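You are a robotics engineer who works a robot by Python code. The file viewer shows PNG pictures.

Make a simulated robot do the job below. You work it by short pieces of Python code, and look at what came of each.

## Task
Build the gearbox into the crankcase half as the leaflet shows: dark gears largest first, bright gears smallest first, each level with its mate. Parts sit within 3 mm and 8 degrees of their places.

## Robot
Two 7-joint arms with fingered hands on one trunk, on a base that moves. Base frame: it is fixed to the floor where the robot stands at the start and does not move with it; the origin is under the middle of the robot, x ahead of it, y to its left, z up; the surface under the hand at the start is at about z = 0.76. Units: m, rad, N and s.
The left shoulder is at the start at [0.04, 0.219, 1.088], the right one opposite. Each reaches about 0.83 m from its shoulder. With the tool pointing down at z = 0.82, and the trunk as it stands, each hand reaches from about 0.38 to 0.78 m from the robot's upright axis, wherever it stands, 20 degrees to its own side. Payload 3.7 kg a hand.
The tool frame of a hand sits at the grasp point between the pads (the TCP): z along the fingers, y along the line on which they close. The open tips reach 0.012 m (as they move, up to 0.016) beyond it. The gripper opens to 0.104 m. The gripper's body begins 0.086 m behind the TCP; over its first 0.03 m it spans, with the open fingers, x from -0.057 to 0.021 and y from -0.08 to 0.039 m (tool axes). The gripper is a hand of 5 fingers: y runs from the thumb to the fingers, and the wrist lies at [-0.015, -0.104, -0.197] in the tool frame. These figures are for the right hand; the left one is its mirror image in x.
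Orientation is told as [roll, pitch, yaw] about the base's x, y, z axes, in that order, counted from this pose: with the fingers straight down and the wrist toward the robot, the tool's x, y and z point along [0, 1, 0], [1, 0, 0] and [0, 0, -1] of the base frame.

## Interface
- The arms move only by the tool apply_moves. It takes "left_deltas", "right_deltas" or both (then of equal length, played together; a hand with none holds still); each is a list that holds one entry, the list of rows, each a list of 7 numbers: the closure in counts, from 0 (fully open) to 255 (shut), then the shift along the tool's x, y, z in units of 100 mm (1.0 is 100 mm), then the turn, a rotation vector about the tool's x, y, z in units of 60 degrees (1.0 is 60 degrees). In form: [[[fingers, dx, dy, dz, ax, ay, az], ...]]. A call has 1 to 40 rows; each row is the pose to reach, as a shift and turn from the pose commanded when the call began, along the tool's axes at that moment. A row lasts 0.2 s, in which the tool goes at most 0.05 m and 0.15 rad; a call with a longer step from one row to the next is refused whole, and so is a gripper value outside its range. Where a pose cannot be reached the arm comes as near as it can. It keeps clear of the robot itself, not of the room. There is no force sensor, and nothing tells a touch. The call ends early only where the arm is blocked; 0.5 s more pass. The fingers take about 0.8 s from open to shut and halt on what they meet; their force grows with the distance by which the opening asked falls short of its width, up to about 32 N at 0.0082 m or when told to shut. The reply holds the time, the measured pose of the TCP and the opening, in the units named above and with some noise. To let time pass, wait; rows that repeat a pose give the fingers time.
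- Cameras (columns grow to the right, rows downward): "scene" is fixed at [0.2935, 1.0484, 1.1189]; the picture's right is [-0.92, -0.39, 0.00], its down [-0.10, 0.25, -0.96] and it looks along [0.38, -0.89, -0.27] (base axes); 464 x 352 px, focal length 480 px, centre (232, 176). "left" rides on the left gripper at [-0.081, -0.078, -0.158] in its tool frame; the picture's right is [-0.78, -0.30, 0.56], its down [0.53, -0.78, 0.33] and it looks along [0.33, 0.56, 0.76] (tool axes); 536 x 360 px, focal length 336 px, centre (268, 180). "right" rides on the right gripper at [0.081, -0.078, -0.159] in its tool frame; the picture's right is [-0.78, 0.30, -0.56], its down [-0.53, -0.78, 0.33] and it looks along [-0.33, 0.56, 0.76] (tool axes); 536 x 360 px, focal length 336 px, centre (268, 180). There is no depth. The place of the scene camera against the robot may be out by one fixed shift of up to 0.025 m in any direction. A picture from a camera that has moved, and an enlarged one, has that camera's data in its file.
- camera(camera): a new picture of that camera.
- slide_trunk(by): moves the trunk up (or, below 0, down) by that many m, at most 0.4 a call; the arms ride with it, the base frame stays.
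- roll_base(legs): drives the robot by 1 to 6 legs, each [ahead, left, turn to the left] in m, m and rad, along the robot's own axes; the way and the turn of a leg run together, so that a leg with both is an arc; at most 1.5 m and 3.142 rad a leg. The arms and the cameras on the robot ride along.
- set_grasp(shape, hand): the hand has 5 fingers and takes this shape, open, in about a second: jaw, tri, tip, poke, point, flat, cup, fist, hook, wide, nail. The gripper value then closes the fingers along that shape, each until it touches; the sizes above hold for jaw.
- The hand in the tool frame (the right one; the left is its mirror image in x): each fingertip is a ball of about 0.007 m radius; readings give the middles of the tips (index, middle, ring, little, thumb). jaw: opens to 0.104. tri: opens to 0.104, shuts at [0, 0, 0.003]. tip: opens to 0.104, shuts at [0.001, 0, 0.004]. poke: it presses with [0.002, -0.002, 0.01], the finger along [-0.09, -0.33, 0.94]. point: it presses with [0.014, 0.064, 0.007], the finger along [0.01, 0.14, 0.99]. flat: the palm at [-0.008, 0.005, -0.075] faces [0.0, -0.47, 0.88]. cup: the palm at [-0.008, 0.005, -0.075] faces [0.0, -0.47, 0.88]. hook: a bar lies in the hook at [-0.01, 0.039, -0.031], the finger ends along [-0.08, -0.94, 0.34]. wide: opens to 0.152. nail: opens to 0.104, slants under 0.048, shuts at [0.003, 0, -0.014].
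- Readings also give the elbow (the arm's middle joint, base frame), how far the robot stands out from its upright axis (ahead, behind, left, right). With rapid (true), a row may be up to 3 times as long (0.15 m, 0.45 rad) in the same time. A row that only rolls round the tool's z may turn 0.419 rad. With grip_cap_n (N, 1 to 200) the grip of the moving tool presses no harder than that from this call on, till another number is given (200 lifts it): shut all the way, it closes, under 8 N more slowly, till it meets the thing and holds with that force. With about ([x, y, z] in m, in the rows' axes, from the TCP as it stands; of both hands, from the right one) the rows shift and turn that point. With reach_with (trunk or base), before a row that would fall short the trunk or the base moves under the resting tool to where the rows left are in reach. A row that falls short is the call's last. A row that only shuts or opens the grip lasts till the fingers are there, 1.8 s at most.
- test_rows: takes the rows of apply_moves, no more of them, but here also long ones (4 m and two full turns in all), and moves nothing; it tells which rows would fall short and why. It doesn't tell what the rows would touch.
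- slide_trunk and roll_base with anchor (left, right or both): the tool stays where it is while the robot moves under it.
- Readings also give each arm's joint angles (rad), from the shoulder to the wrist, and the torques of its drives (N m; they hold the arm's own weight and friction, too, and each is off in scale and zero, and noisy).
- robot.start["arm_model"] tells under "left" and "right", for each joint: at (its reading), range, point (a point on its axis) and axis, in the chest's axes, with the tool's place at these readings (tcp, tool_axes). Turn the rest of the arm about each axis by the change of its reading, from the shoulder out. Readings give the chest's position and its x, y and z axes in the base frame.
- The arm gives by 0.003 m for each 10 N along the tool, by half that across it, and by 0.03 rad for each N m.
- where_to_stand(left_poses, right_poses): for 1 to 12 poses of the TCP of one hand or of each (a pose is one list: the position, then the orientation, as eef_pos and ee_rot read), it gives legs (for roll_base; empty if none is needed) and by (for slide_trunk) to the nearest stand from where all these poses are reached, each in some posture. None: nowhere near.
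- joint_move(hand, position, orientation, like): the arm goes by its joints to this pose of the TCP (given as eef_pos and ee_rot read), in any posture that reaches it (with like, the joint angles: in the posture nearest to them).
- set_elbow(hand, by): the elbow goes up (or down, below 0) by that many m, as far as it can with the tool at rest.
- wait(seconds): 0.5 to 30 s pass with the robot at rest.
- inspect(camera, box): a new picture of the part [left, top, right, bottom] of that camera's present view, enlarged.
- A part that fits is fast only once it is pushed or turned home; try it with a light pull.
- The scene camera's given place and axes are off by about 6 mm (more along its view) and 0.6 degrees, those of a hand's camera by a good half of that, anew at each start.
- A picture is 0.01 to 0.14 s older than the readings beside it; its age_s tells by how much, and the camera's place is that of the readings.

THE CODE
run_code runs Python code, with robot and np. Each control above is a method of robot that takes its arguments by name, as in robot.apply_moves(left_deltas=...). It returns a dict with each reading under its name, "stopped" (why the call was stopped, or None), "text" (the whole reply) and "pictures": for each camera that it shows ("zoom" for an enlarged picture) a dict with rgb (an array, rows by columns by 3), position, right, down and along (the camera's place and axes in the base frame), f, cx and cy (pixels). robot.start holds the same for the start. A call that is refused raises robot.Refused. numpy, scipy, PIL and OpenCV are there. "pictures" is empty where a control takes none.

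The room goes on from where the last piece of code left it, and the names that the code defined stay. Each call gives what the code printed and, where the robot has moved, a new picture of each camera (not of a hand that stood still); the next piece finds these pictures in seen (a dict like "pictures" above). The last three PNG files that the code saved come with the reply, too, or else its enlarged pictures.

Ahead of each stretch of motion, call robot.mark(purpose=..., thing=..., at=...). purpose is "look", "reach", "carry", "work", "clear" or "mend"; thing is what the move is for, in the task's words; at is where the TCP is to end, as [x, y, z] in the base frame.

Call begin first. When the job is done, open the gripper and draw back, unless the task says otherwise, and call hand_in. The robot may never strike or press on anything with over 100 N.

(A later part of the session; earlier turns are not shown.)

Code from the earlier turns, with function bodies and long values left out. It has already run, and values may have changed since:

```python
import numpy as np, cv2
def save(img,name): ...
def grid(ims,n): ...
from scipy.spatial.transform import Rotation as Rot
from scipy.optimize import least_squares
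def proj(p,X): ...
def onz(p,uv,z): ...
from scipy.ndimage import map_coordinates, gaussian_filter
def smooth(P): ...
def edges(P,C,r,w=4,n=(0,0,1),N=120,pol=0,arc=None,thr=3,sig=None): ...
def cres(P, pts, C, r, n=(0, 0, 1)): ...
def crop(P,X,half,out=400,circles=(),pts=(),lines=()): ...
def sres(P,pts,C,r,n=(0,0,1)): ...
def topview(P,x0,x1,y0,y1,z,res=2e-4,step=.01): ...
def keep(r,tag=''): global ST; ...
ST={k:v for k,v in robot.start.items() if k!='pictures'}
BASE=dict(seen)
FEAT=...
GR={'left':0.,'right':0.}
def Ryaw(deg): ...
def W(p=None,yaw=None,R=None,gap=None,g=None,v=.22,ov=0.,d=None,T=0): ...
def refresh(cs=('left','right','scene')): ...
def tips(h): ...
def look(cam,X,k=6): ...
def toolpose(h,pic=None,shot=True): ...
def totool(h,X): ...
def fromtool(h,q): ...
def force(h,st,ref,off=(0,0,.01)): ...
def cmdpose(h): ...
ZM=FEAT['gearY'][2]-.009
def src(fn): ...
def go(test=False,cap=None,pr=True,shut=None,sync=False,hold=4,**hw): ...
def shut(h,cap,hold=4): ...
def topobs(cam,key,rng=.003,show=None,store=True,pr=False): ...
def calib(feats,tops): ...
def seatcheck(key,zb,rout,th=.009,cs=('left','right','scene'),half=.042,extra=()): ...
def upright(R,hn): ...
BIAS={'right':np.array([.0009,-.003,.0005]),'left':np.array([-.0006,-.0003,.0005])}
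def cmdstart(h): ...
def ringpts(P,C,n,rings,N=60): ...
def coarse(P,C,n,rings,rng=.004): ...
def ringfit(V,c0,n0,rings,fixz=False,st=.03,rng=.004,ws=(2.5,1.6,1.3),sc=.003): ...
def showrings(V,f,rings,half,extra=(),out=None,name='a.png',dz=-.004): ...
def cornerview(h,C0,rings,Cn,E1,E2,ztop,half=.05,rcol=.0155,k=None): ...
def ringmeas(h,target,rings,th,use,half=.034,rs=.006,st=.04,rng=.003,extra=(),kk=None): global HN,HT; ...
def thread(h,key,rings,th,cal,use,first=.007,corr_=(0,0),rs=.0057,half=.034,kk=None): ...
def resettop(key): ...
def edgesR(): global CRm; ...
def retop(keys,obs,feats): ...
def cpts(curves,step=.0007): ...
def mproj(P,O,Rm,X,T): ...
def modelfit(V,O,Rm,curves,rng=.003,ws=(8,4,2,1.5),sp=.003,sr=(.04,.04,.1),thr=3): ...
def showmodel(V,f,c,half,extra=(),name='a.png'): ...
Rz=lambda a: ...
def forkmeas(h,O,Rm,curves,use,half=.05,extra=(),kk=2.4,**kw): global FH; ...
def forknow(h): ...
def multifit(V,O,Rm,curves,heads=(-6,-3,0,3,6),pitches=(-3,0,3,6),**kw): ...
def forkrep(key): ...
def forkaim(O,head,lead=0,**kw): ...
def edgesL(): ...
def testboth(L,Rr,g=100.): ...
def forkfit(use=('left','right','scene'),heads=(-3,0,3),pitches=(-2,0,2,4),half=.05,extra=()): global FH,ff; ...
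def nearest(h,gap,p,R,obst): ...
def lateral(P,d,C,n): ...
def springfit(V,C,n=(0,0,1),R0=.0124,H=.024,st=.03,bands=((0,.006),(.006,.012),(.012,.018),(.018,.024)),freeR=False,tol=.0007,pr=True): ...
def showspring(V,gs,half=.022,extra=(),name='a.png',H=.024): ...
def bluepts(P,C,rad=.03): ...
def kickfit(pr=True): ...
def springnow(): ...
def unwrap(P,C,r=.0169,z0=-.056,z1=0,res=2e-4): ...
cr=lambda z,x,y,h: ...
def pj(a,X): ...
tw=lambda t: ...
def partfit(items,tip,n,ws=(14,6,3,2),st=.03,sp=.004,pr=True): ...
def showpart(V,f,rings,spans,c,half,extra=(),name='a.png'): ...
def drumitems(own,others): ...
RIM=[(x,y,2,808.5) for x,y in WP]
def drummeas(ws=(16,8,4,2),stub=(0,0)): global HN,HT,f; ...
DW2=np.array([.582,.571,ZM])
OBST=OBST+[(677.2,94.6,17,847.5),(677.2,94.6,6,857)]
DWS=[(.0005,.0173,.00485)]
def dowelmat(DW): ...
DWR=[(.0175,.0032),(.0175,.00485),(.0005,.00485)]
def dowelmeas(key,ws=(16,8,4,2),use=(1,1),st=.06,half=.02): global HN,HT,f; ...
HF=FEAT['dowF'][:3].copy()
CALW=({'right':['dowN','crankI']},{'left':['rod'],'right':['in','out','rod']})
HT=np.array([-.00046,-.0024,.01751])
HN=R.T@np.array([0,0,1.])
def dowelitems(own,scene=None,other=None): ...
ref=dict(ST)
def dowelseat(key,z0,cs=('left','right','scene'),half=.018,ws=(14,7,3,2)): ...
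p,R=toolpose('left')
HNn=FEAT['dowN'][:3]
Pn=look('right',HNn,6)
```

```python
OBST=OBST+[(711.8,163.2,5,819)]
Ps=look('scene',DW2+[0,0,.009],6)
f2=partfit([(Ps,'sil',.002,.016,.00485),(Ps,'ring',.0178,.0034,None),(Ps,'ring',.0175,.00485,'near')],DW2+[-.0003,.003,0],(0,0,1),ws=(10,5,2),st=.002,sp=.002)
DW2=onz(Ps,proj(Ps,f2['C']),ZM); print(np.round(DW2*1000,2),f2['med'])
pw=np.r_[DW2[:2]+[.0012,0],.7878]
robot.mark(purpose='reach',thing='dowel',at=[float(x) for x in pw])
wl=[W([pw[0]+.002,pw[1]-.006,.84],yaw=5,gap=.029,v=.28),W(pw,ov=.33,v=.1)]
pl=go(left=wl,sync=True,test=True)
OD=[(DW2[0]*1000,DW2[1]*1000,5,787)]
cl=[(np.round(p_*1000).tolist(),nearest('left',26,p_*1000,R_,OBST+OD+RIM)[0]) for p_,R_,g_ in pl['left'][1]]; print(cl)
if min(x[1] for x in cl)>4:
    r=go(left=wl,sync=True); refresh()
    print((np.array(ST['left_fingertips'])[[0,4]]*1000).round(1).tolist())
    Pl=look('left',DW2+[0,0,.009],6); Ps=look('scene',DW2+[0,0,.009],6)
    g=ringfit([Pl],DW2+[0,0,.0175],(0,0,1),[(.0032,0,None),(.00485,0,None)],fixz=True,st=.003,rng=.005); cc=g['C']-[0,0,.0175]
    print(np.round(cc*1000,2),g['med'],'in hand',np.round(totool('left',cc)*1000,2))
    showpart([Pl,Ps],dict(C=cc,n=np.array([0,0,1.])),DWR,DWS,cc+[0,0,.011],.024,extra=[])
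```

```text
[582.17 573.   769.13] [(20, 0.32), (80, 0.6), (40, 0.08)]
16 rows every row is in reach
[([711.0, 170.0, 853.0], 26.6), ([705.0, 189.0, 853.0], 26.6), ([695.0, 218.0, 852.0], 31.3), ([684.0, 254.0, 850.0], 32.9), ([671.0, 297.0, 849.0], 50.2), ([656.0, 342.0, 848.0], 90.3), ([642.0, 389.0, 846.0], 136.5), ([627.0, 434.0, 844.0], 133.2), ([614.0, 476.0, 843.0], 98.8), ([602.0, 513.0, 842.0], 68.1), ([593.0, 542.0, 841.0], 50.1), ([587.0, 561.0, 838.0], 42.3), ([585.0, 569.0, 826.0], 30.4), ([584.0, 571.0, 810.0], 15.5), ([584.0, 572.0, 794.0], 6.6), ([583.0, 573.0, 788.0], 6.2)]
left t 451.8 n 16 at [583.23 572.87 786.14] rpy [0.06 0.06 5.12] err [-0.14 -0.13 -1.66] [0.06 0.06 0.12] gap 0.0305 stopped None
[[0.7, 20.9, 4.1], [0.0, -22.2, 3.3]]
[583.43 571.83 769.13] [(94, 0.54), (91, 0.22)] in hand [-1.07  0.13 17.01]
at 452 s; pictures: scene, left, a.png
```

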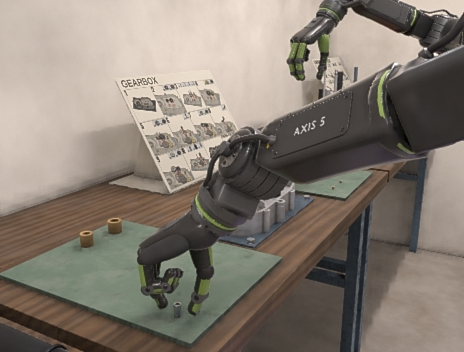

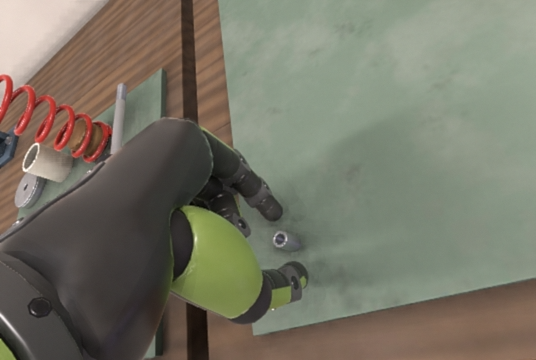

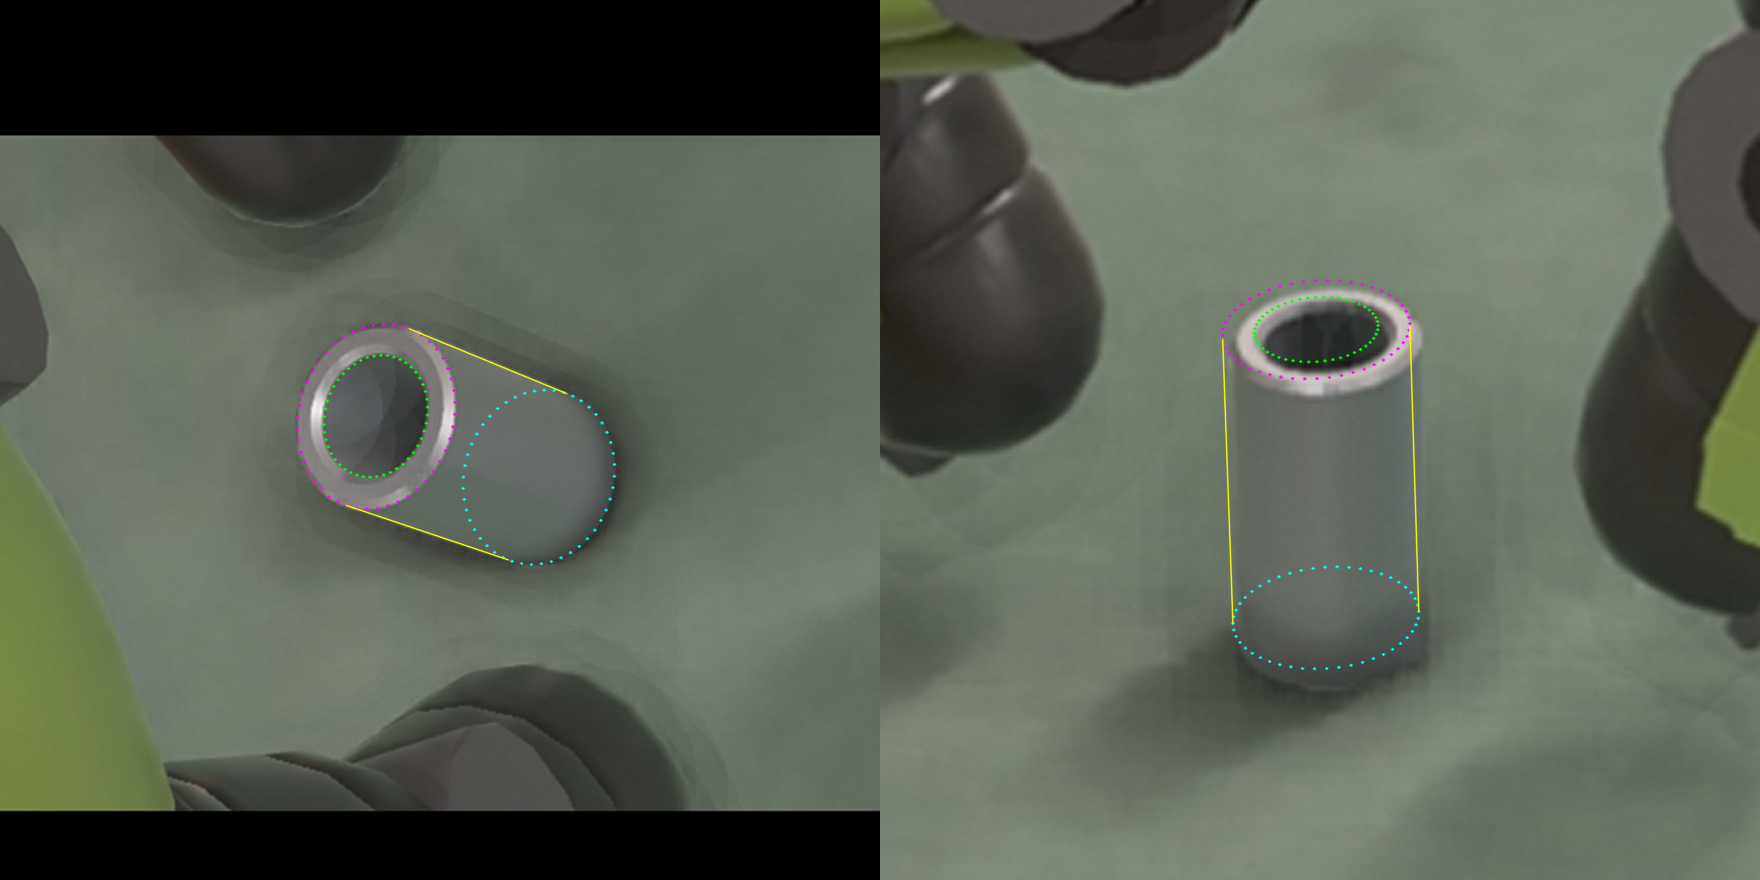

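```python
p,R=toolpose('left'); q=totool('left',cc); d=R@np.array([q[0]+.0002,q[1]+.0012,0])*.7; d[2]=.0004
r=go(left=[W(d=d,T=.4)],shut='left',cap=4,hold=4)
refresh(); print((np.array(ST['left_fingertips'])[[0,4]]*1000).round(1).tolist())
V=[look('left',cc+[0,0,.01],5),look('scene',cc+[0,0,.01],6)]
g=ringfit(V[:1],cc+[0,0,.0175],(0,0,1),[(.0032,0,None),(.00485,0,None)],fixz=True,st=.003,rng=.003); cq=g['C']-[0,0,.0175]
print(np.round(cq*1000,2),g['med'],'in hand',np.round(totool('left',cq)*1000,2))
showpart(V,dict(C=cq,n=np.array([0,0,1.])),DWR,DWS,cc+[0,0,.011],.022)
```

```text
left t 454.9 n 2 at [583.92 572.09 787.64] rpy [0.03 0.02 5.13] err [-0.29 -0.25  1.1 ] [-0.03 -0.04  0.01] gap 0.0 stopped None
[[-2.1, 6.4, 4.6], [0.2, -5.3, 3.6]]
[584.62 571.53 769.13] [(27, 0.2), (24, 0.98)] in hand [-0.63  0.66 18.51]
at 455 s; pictures: scene, left, a.png
```

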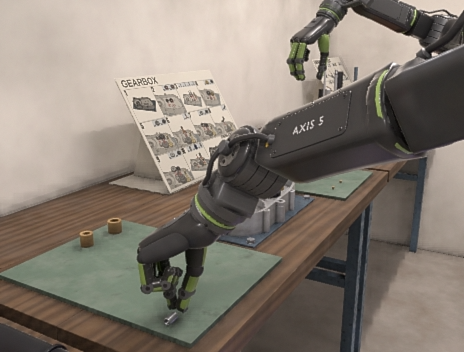

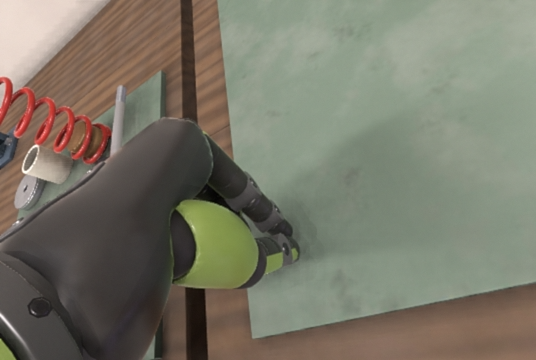

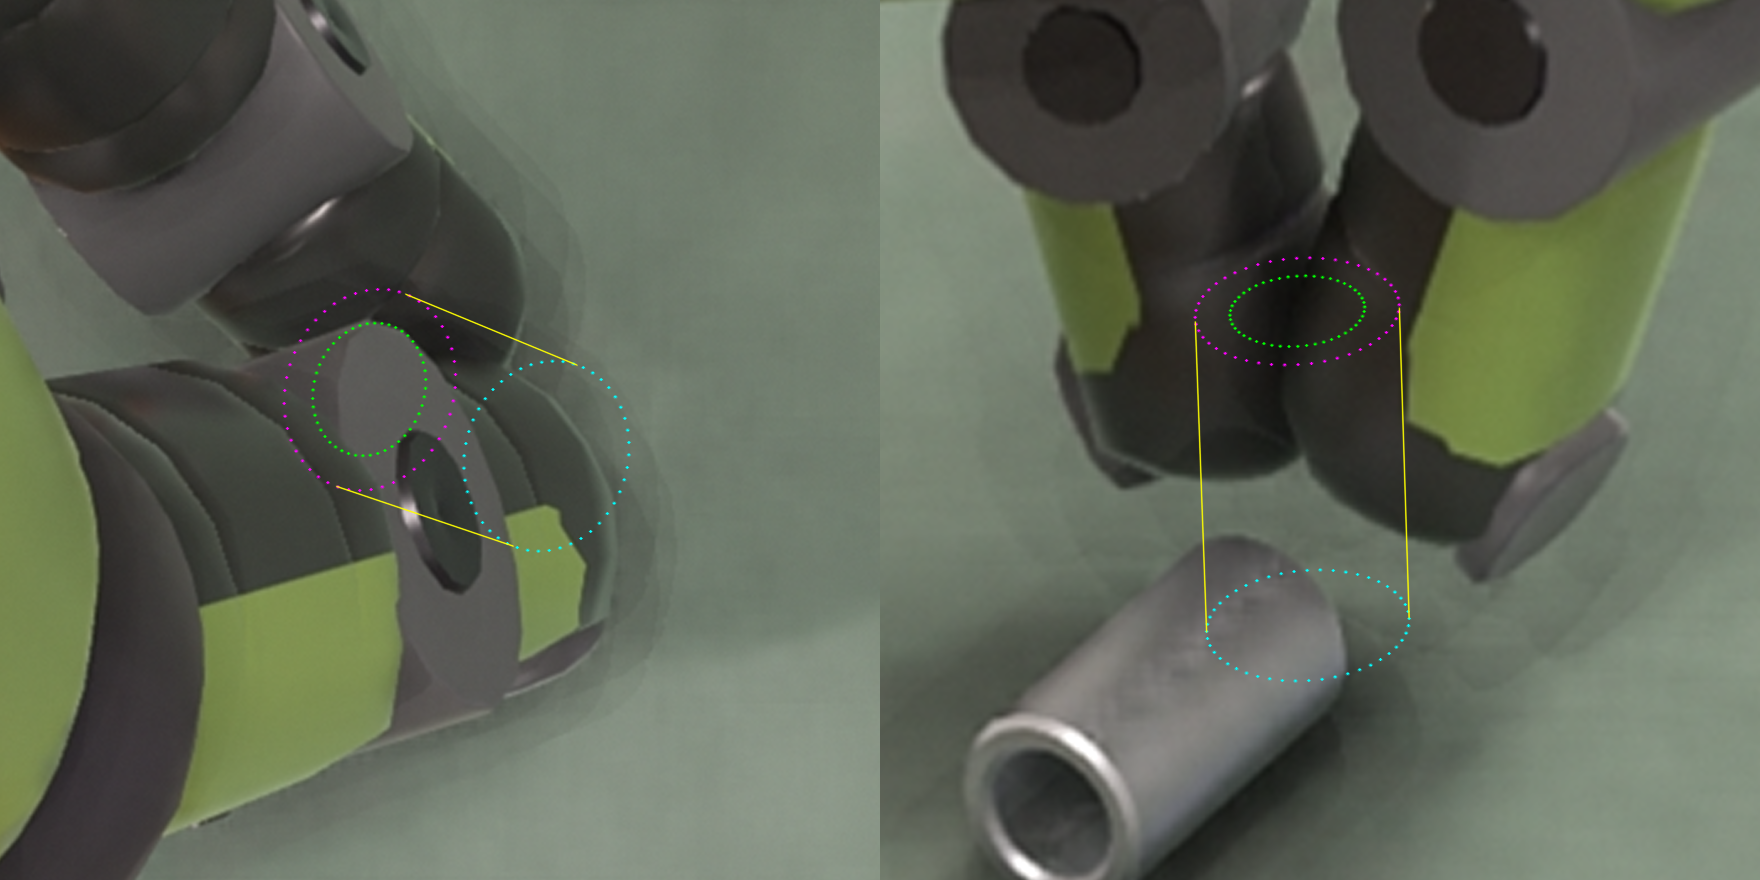

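```python
refresh()
Ps=look('scene',[.587,.588,ZM+.005],6)
def lying(V,c,head,ws=(14,6,3,2)):
    v=np.r_[c[:2],np.radians(head)]; zc_=ZM+.00485
    for w in ws:
        n=np.array([np.cos(v[2]),np.sin(v[2]),0]); C=np.r_[v[:2],zc_]; E=[]
        for P in V:
            sg=np.sign((P['position']-C)@n)
            for r_,t in ((.00485,.0085),(.0033,.0087)):
                e=edges(P,C+n*sg*t,r_,w,n,N=60,thr=3); E.append((P,e,sg*t,r_))
            pts=[]
            I=smooth(P)
            for t in np.linspace(-.007,.007,12):
                A=C+n*t; e_=np.cross(A-P['position'],n); e_/=np.linalg.norm(e_)
                for s_ in(-1,1):
                    a=proj(P,A+s_*.00485*e_); tt=proj(P,A+s_*.00485*e_+n*1e-3)-a; tt/=np.linalg.norm(tt); nn=np.array([tt[1],-tt[0]]); ss=np.arange(-w,w+.01,.25); pp=a+ss[:,None]*nn
                    g_=map_coordinates(I[...,1]-I[...,0],[pp[:,1]-.5,pp[:,0]-.5],order=1,mode='nearest'); m=np.abs(np.gradient(gaussian_filter(g_,3))); pts.append(np.r_[pp[m.argmax()],s_])
            E.append((P,np.array(pts),None,.00485))
        def rs(u):
            n=np.array([np.cos(u[2]),np.sin(u[2]),0]); C=np.r_[u[:2],zc_]
            return [sres(P,e,C,r_,n) if t is None else cres(P,e,C+n*t,r_,n) for P,e,t,r_ in E if len(e)]
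        v=least_squares(lambda u:np.concatenate(rs(u)),v,loss='cauchy',f_scale=max(.4,w/6),x_scale=[1e-4,1e-4,1e-2]).x
    return np.r_[v[:2],zc_],np.degrees(v[2]),[round(float(np.median(np.abs(e))),2) for e in rs(v)]
def showlying(V,C,head,half=.02,name='a.png',extra=(),n=None):
    n=np.array([np.cos(np.radians(head)),np.sin(np.radians(head)),0]) if n is None else n; ims=[]
    for P in V:
        e_=np.cross(C-P['position'],n); e_/=np.linalg.norm(e_)
        ims.append(crop(P,C,half,880 if len(V)<3 else 600,[(C+n*.0085,.00485,n),(C-n*.0085,.00485,n)]+list(extra),lines=[(C-n*.0085+s*.00485*e_,C+n*.0085+s*.00485*e_) for s in(-1,1)]))
    save(grid(ims,len(ims)),name)
save(topview(Ps,.555,.62,.555,.62,ZM+.00485,res=1e-4),'b.png')
def Rhor(psi,side):
    z=np.array([np.cos(np.radians(psi)),np.sin(np.radians(psi)),0]); x=np.array([0,0,float(side)]); return np.c_[x,np.cross(z,x),z]
HNn=FEAT['dowN'][:3].copy()
for side in (1,-1):
    for psi in (-20,0,20,40):
        Rf=Rhor(psi,side); pf=HNn+[0,0,.014]+Rf[:,2]*.012
        print(side,psi,end=' '); testboth([([.57,.50,.92],Ryaw(5)),(pf+[0,.03,.12],Rf),(pf+[0,0,.02],Rf),(pf-[0,0,.005],Rf)],[toolpose('right')])
```

```text
1 -20 left hand would fall short: row 2, 3 (row 2: joint 4 at its end (1 is at the shoulder); short by 0.222 m and 1.833 rad; another posture of the arm reaches the last pose; with reach_with the robot looks for a place from which the rows are in reach)
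1 0 left hand would fall short: row 2, 3, 4 (row 2: joint 4 at its end (1 is at the shoulder); short by 0.219 m and 1.658 rad; another posture of the arm reaches the last pose; with reach_with the robot looks for a place from which the rows are in reach)
1 20 left hand would fall short: row 2, 3 (row 2: joint 4 at its end (1 is at the shoulder); short by 0.208 m and 1.449 rad; another posture of the arm reaches the last pose; with reach_with the robot looks for a place from which the rows are in reach)
1 40 left hand would fall short: row 2 (row 2: joint 4 at its end (1 is at the shoulder); short by 0.183 m and 1.204 rad; another posture of the arm reaches the last pose; with reach_with the robot looks for a place from which the rows are in reach)
-1 -20 left hand would fall short: row 2, 3, 4 (row 2: joint 4 at its end (1 is at the shoulder); short by 0.198 m and 1.292 rad; another posture of the arm reaches the last pose; with reach_with the robot looks for a place from which the rows are in reach)
-1 0 left hand would fall short: row 2, 3, 4 (row 2: joint 4 at its end (1 is at the shoulder); short by 0.214 m and 1.553 rad; another posture of the arm reaches the last pose; with reach_with the robot looks for a place from which the rows are in reach)
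-1 20 left hand would fall short: row 2, 3, 4 (row 2: joint 4 at its end (1 is at the shoulder); short by 0.222 m and 1.78 rad; no clear posture reaches the last pose from here; it does with the base -0.071 m ahead and -0.071 to the left and the trunk moved by -0.15; it does with the tool turned by [-0.07, 0.175, -0.192] rad about the base axes; with reach_with the robot looks for a place from which the rows are in reach)
-1 40 left hand would fall short: row 2, 3, 4 (row 2: joint 4 at its end (1 is at the shoulder); short by 0.227 m and 2.042 rad; no clear posture reaches the last pose from here; it does with the base 0.0 m ahead and -0.2 to the left; with reach_with the robot looks for a place from which the rows are in reach)
at 455 s; pictures: scene, b.png
```

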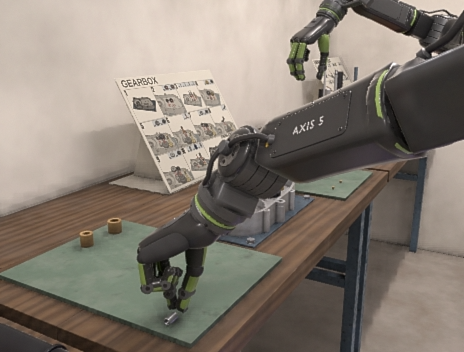

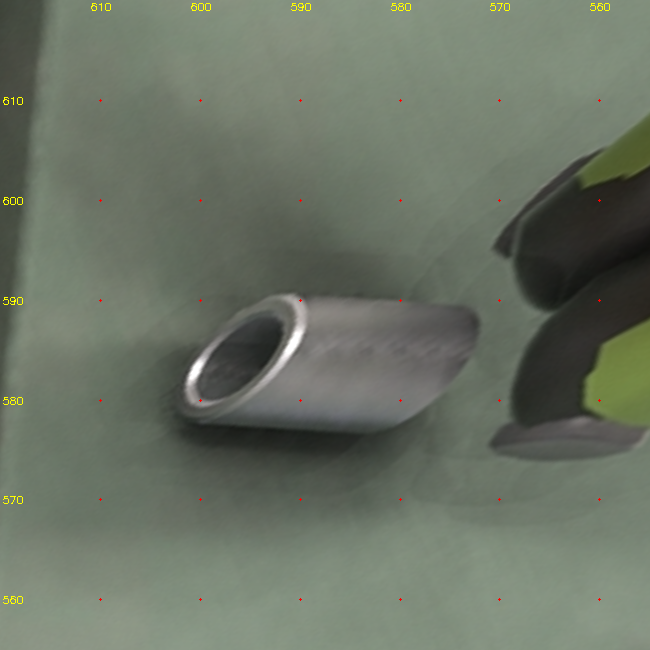

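```python
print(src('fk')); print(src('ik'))
CD,HD,md=lying([Ps],np.array([.5836,.5868]),86); print(np.round(CD*1000,2),HD,md); showlying([Ps],CD,HD)
from scipy.spatial.transform import Slerp
def interp(poses,ns):
    out=[]
    for (p0,R0),(p1,R1),n in zip(poses,poses[1:],ns):
        sl=Slerp([0,1],Rot.from_matrix([R0,R1]))
        for t in np.arange(1,n+1)/n: out.append((np.array(p0)*(1-t)+np.array(p1)*t,sl(t).as_matrix()))
    return out
for psi in (0,20,40):
    Rf=Rhor(psi,1); pf=HNn+[0,0,.014]+Rf[:,2]*.012
    for lab,mid in (('turn first',[.60,.58,.88]),('turn on way',[.59,.40,.87]),('turn late',[.58,.23,.86])):
        path=interp([toolpose('left'),([.584,.587,.85],Ryaw(-4)),(mid,Rf),(pf+[0,0,.025],Rf),(pf-[0,0,.005],Rf)],[1,12,8,2])
        print(psi,lab,end=': '); testboth(path,[toolpose('right')])
```

```text
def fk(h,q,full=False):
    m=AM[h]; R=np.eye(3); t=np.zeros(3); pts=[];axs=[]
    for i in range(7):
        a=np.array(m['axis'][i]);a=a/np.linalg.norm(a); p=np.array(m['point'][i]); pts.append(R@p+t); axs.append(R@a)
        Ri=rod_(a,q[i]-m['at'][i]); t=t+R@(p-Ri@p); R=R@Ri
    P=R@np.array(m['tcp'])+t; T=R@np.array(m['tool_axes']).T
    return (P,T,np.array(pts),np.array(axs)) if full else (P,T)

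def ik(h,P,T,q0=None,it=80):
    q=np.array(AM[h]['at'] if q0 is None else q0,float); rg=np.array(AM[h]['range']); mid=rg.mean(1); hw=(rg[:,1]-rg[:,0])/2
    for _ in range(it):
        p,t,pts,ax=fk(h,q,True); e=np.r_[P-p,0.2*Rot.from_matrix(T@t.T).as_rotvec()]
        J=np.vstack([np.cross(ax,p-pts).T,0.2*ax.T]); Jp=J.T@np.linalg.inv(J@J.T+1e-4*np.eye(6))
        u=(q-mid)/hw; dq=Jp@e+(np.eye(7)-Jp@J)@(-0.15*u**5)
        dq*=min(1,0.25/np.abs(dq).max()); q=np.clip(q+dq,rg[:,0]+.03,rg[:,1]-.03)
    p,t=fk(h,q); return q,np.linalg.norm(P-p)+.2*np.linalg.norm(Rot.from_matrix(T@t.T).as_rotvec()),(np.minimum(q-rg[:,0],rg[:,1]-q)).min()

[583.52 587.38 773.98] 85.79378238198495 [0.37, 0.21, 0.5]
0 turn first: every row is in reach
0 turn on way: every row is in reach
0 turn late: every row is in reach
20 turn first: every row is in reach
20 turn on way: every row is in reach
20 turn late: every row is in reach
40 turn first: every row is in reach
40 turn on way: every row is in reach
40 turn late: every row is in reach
at 455 s; pictures: scene, a.png
```

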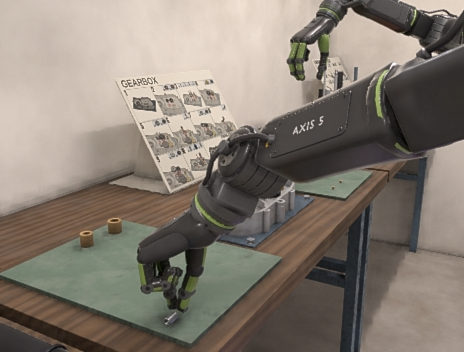

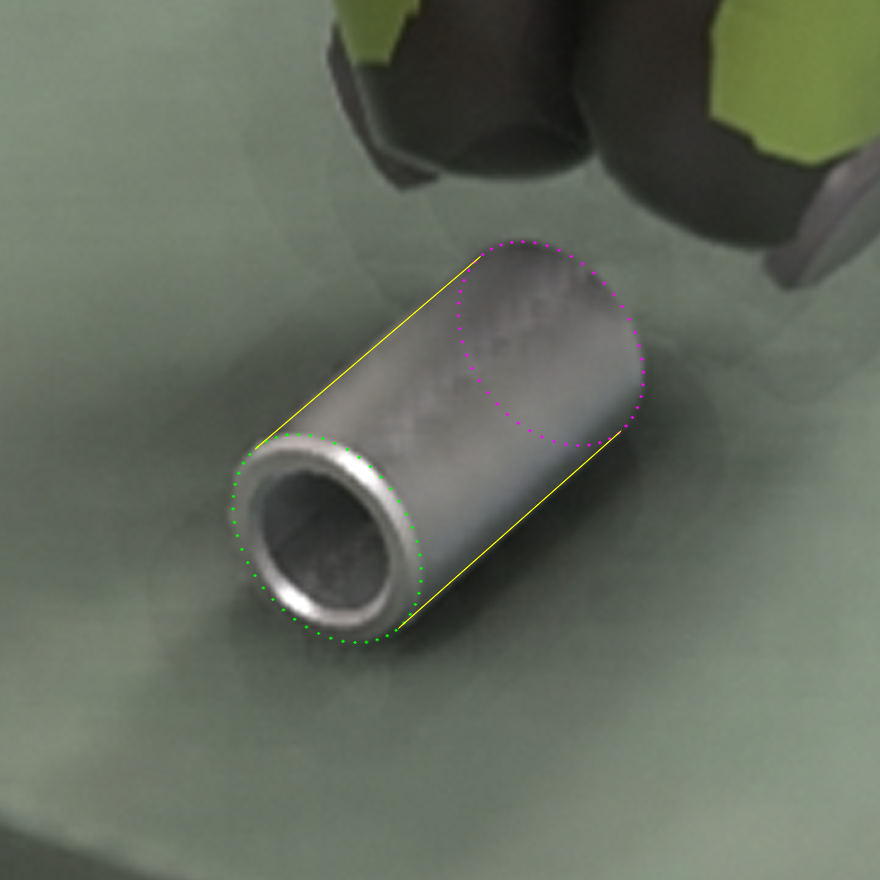

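```python
def testfull(L,Rr,g=100.):
    kw={}; n=max(len(L),len(Rr))
    for h,poses in (('left',L),('right',Rr)):
        poses=list(poses)+[poses[-1]]*(n-len(poses)); p0,Rs=cmdstart(h)
        kw[h+'_deltas']=[[[float(x) for x in [g,*(Rs.T@(np.array(p)-p0)/.1),*(Rot.from_matrix(Rs.T@R).as_rotvec()/np.radians(60))]] for p,R in poses]]
    return robot.test_rows(**kw)
Rf=Rhor(20,1); pf=HNn+[0,0,.014]+Rf[:,2]*.012
path=interp([toolpose('left'),([.584,.587,.85],Ryaw(-4)),([.59,.40,.87],Rf),(pf+[0,0,.025],Rf),(pf-[0,0,.005],Rf)],[1,12,8,2])
t_=testfull(path,[toolpose('right')]); print(t_['text'])
def axesimg(P,h,c,half,out=900):
    p,R=toolpose(h); cam=np.array(BASE[h]['position']); wr_=p+R@np.array([.015 if h=='left' else -.015,-.104,-.197])
    return crop(P,c,half,out,[(cam,.02,cam-P['position']),(cam,.03,cam-P['position']),(wr_,.05,wr_-P['position'])],pts=[cam,wr_,p])
cl_=fromtool('left',[-.02,-.05,-.12]); cr_=fromtool('right',[.02,-.05,-.12])
save(np.hstack([axesimg(look('scene',cl_,1.8),'left',cl_,.16),axesimg(look('scene',cr_,3.2),'right',cr_,.16)]),'a.png')
Pt=look('scene',[.5,.25,.75],1.6); save(topview(Pt,.36,.62,.05,.45,.761,res=4e-4,step=.02),'b.png')
```

```text
every row is in reach
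left fingertips at the last pose, as now bent (base frame): [[0.585, 0.187, 0.815], [0.534, 0.179, 0.825], [0.524, 0.179, 0.842], [0.518, 0.178, 0.853], [0.581, 0.197, 0.817]]
right fingertips at the last pose, as now bent (base frame): [[0.607, -0.09, 1.027], [0.62, -0.101, 1.027], [0.612, -0.139, 1.086], [0.621, -0.147, 1.092], [0.579, -0.141, 1.028]]
at 455 s; pictures: scene, a.png, b.png
```

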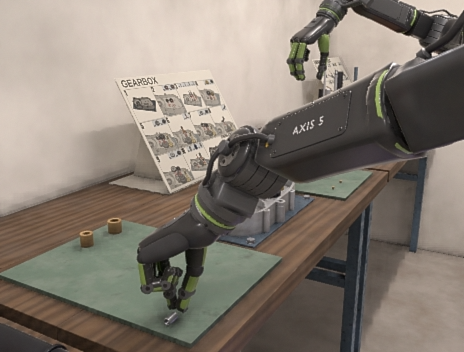

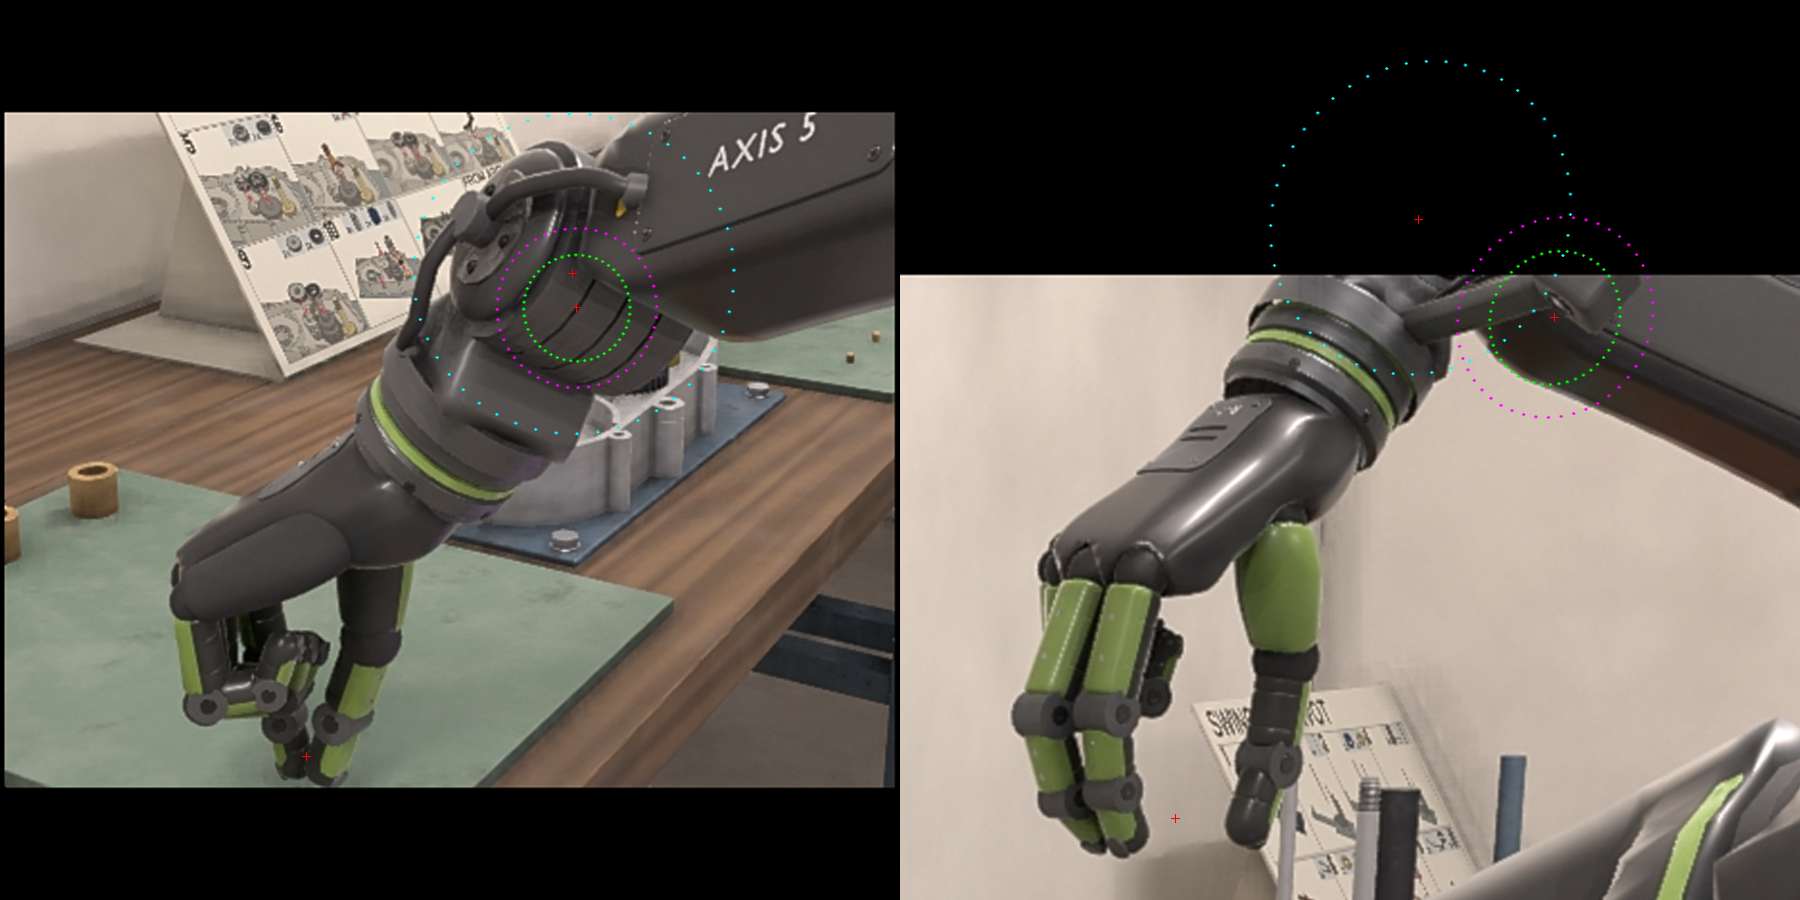

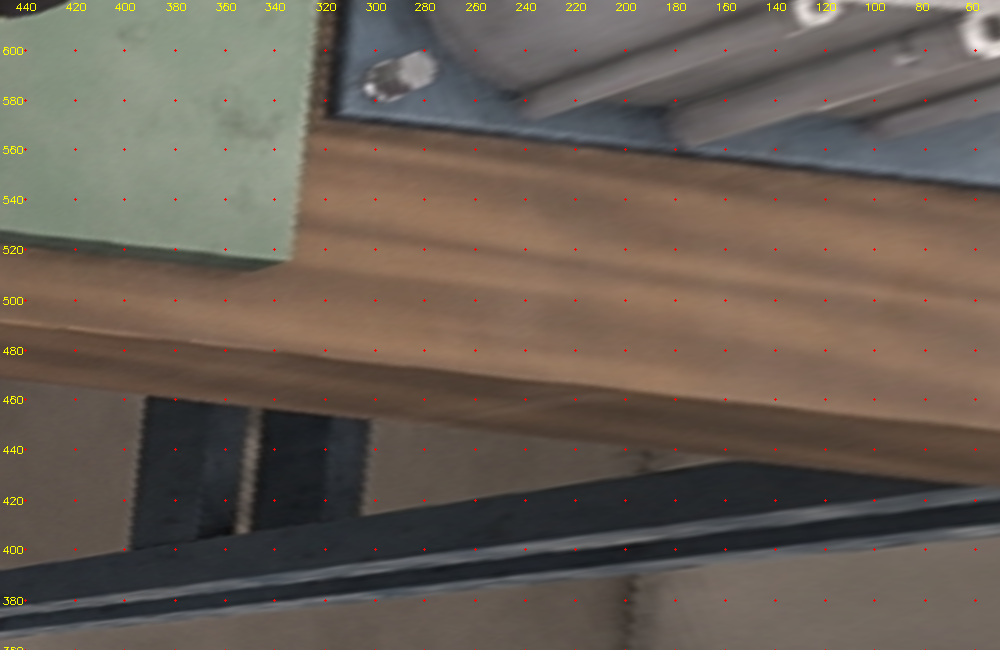

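```python
YD=HD-90; nD=np.array([np.cos(np.radians(HD)),np.sin(np.radians(HD)),0]); Rn_=Ryaw(YD)
pw=CD+nD*.004-Rn_@np.array([-.003,0,0]); pw[2]=.792
robot.mark(purpose='mend',thing='dowel',at=[float(pw[0]),float(pw[1]),.775])
r=keep(robot.set_grasp(shape='nail',hand='left'),'shape'); GR['left']=0.; refresh()
print(ST['left_shape'],ST['left_finger_gap'],(np.array(ST['left_fingertips'])*1000).round(1).tolist())
r=go(left=[W(pw,R=Rn_,gap=.020,T=1.2)],sync=True); refresh()
print(ST['left_finger_gap'],(np.array(ST['left_fingertips'])*1000).round(1).tolist())
c=fromtool('left',[-.003,0,.002]); V=[look('left',c,3.5),look('scene',c,6)]
CD2,HD2,md=lying(V[1:],CD,HD); print(np.round(CD2*1000,2),HD2,md,'in hand',np.round(totool('left',CD2)*1000,2))
T=tips('left')[[0,4]]
showlying(V,CD2,HD2,half=.035,extra=[(t,.007,t-V[1]['position']) for t in T])
```

```text
nail 0.0924 [[-0.4, 55.5, 3.3], [8.4, -3.9, -47.2], [25.2, -7.0, -55.4], [37.2, -8.2, -62.4], [0.5, -57.0, 2.5]]
left t 457.8 n 6 at [586.46 594.25 791.89] rpy [-0.19 -0.09 -4.25] err [ 2.43 -0.11 -0.11] [-0.19 -0.08 -0.05] gap 0.0299 stopped None
0.0299 [[-2.2, 19.2, -14.1], [9.0, -4.0, -46.7], [24.7, -6.7, -54.9], [37.2, -8.2, -62.4], [-2.0, -21.2, -13.9]]
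[583.53 587.4  773.98] 86.18350380341768 [0.95, 0.2, 0.3] in hand [-6.98 -2.45 17.93]
at 458 s; pictures: scene, left, a.png
```

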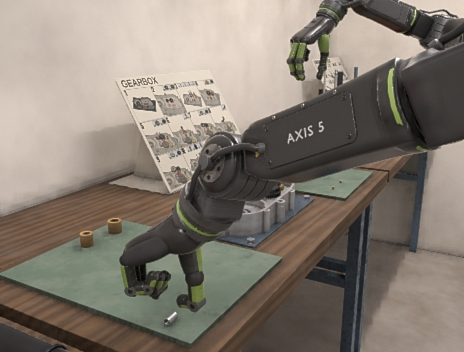

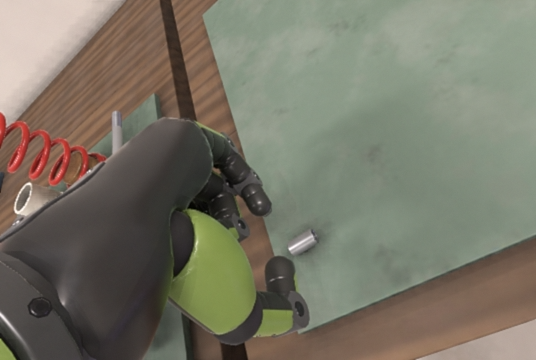

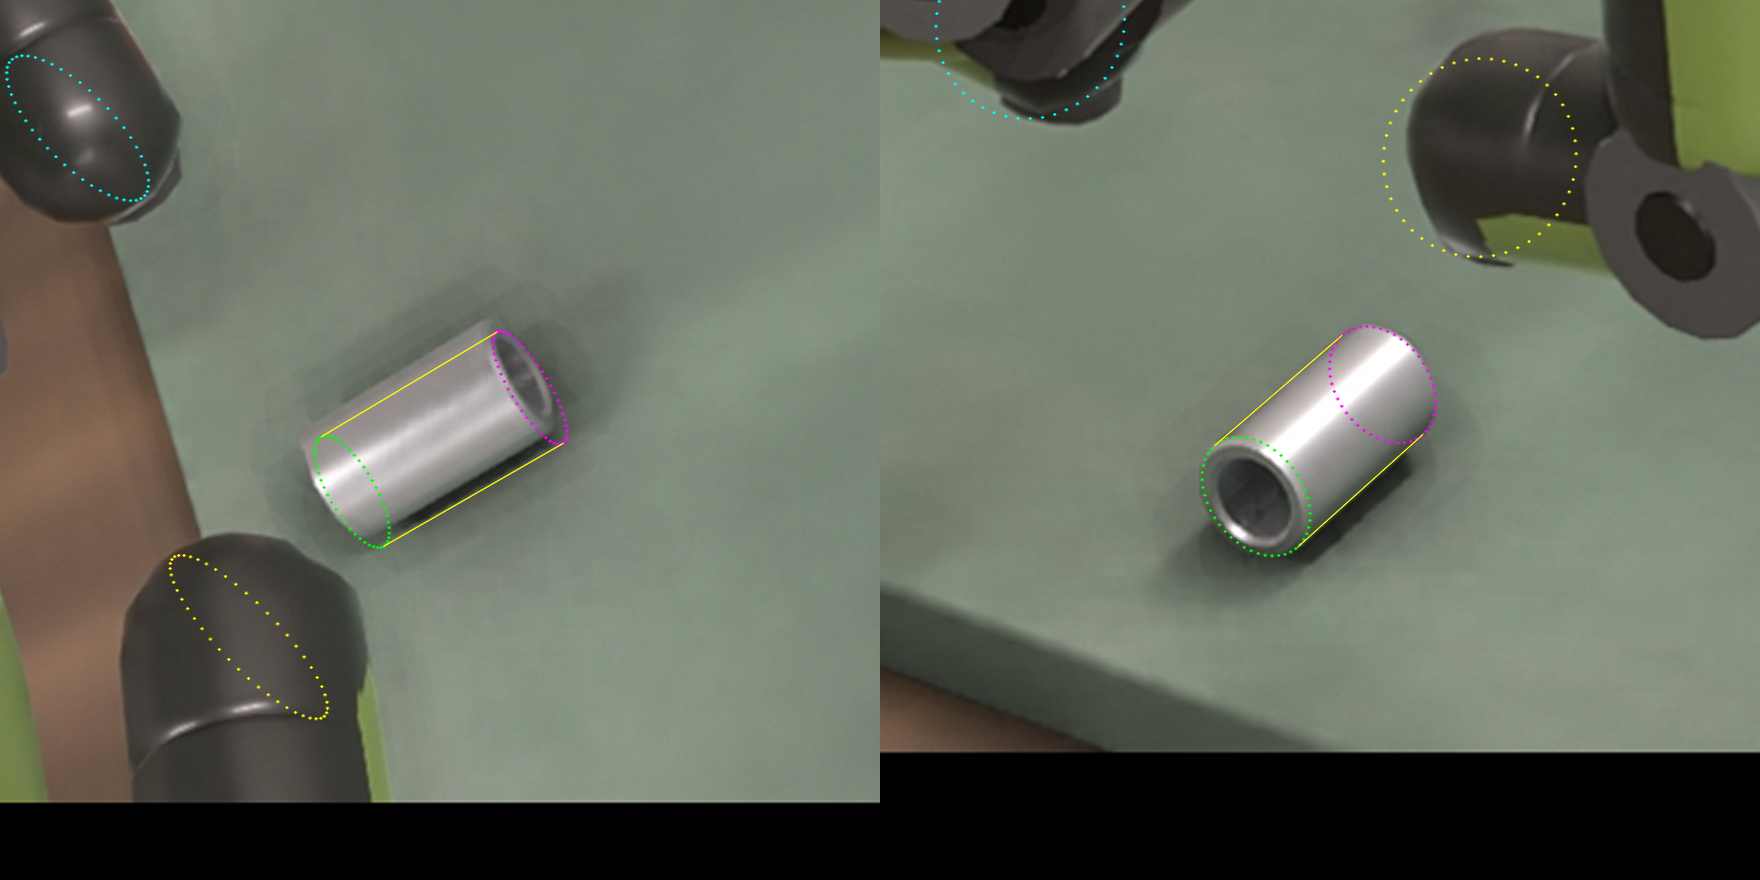

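```python
CL_,HL_,md=lying(V[:1],CD2+[.001,.0008,0],HD2,ws=(10,5,2)); print(np.round(CL_*1000,2),HL_,md,'in hand',np.round(totool('left',CL_)*1000,2))
CDm=(CL_+CD2)/2
want=np.array([-.0056,-.001,0]); p,R=toolpose('left'); pw=CDm-R@want; pw[2]=.7655
r=go(left=[W(np.r_[pw[:2],.780],g=218,T=.7),W(pw,T=.8,ov=.5)],sync=True); refresh(); REF=dict(ST)
print(ST['left_finger_gap'],(np.array(ST['left_fingertips'])[[0,4]]*1000).round(1).tolist(),np.round(tips('left')[[0,4]]*1000,1))
V=[look('left',CDm,3.8),look('scene',CDm,6)]
CL_,HL_,md=lying(V[:1],CDm,HD2,ws=(16,8,4,2)); print(np.round(CL_*1000,2),HL_,md,'in hand',np.round(totool('left',CL_)*1000,2))
showlying(V,CL_,HL_,half=.03)
```

```text
[584.92 587.85 773.98] 86.1726574004037 [0.67, 0.54, 0.33] in hand [-6.43 -1.09 17.93]
left t 459.6 n 6 at [586.84 593.75 764.28] rpy [-0.19 -0.08 -4.25] err [ 1.2   0.62 -1.22] [0.   0.01 0.  ] gap 0.0156 stopped None
0.0156 [[-3.0, 15.3, -14.8], [-1.3, -16.2, -15.5]] [[601.9 589.7 779.1]
 [570.6 593.7 779.8]]
[583.73 587.54 773.98] 86.30969438052712 [0.84, 0.29, 0.41] in hand [-6.46 -2.62 -9.68]
at 460 s; pictures: scene, left, a.png
```

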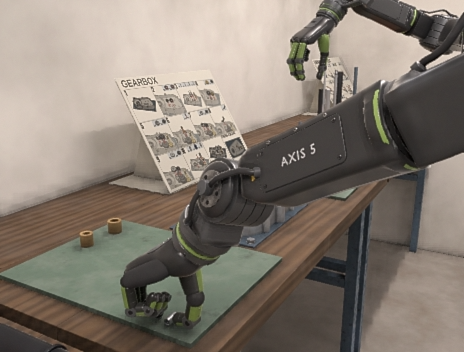

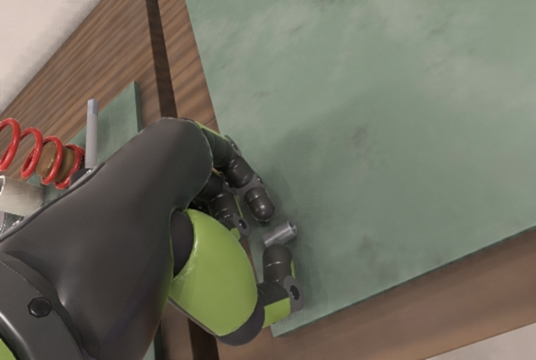

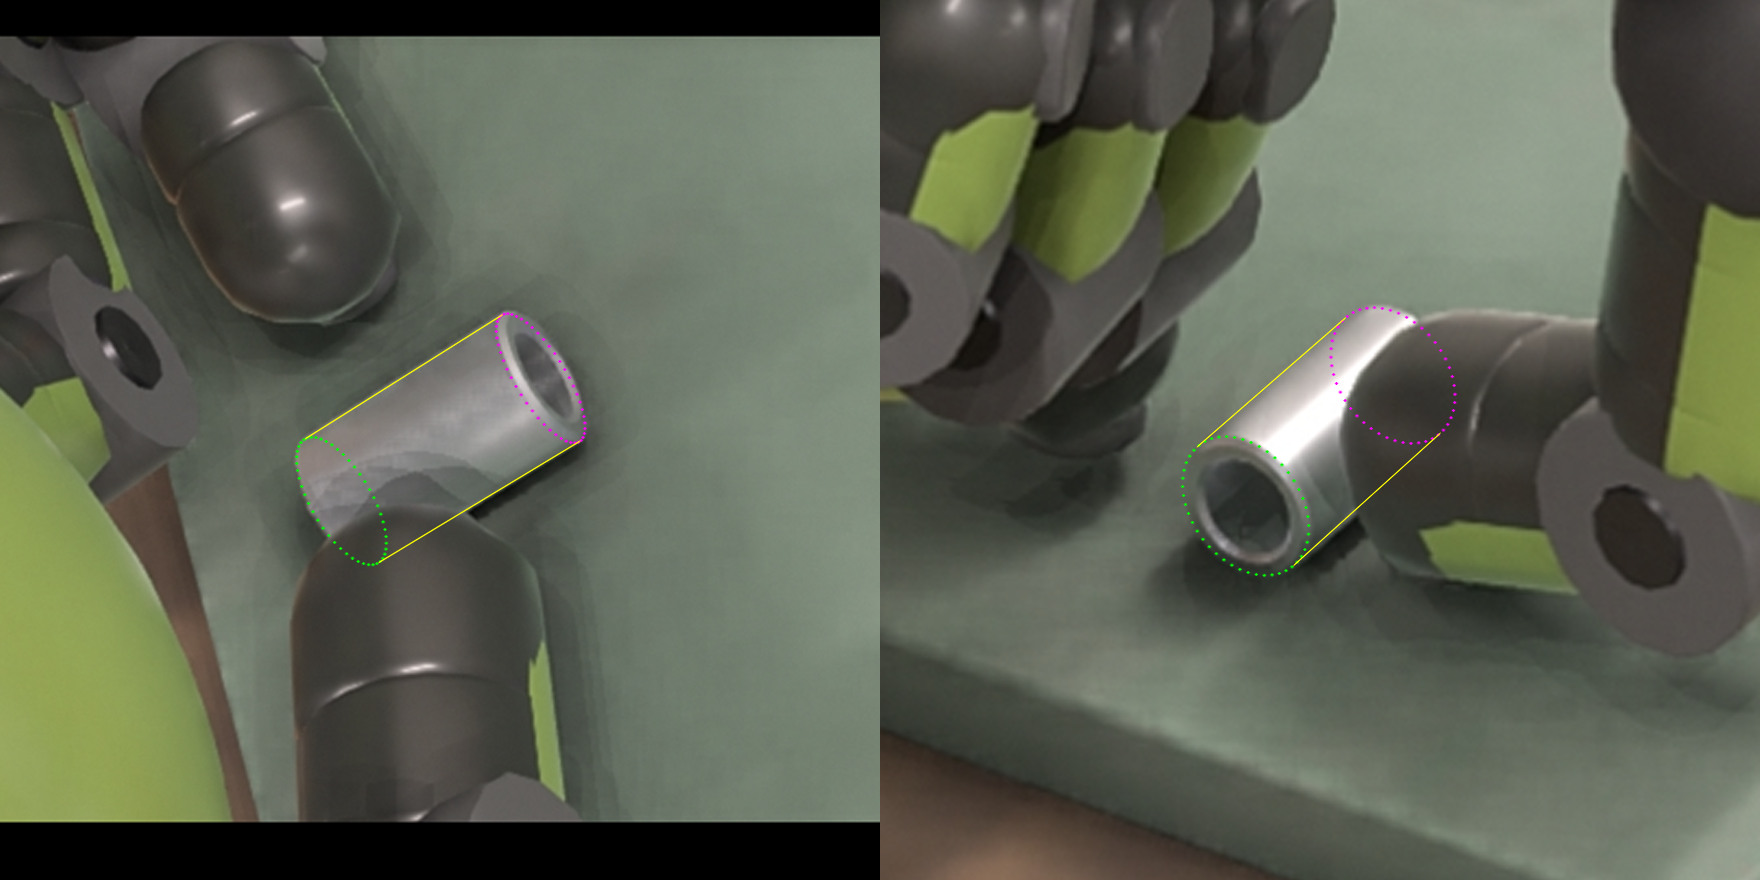

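```python
p,R=toolpose('left'); print(np.round((cmdpose('left')+BIAS['left'])*1000,2))
d=R@np.array([-.0006,-.0016,0])
r=go(left=[W(d=np.r_[d[:2],-.001],T=.4),W(d=[0,0,-.0034],T=.5,ov=.5)]); refresh()
print(ST['left_finger_gap'],(np.array(ST['left_fingertips'])[[0,4]]*1000).round(1).tolist(),np.round(tips('left')[[0,4]]*1000,1),force('left',ST,REF,off=(0,0,-.007))[0],np.round((cmdpose('left')+BIAS['left'])*1000,2))
V=[look('left',CDm,3.8),look('scene',CDm,6)]
CL_,HL_,md=lying(V[:1],CL_,HD2,ws=(16,8,4,2)); print(np.round(CL_*1000,2),HL_,md,'in hand',np.round(totool('left',CL_)*1000,2))
showlying(V,CL_,HL_,half=.03)
```

```text
[-0.63 -0.5   1.25]
left t 460.5 n 4 at [587.24 594.01 762.29] rpy [-0.21 -0.33 -4.27] err [2.04 0.74 2.41] [-0.04 -0.24 -0.02] gap 0.0155 stopped None
0.0155 [[-3.0, 15.3, -14.8], [-1.3, -16.2, -15.5]] [[602.2 589.9 777.2]
 [570.9 594.  777.7]] [ 0.2 -0.8 -3.1] [-2.47 -0.98 -1.74]
[585.43 588.86 773.98] 85.3455657658195 [0.9, 0.37, 0.47] in hand [ -5.32  -1.36 -11.68]
at 461 s; pictures: scene, a.png
```

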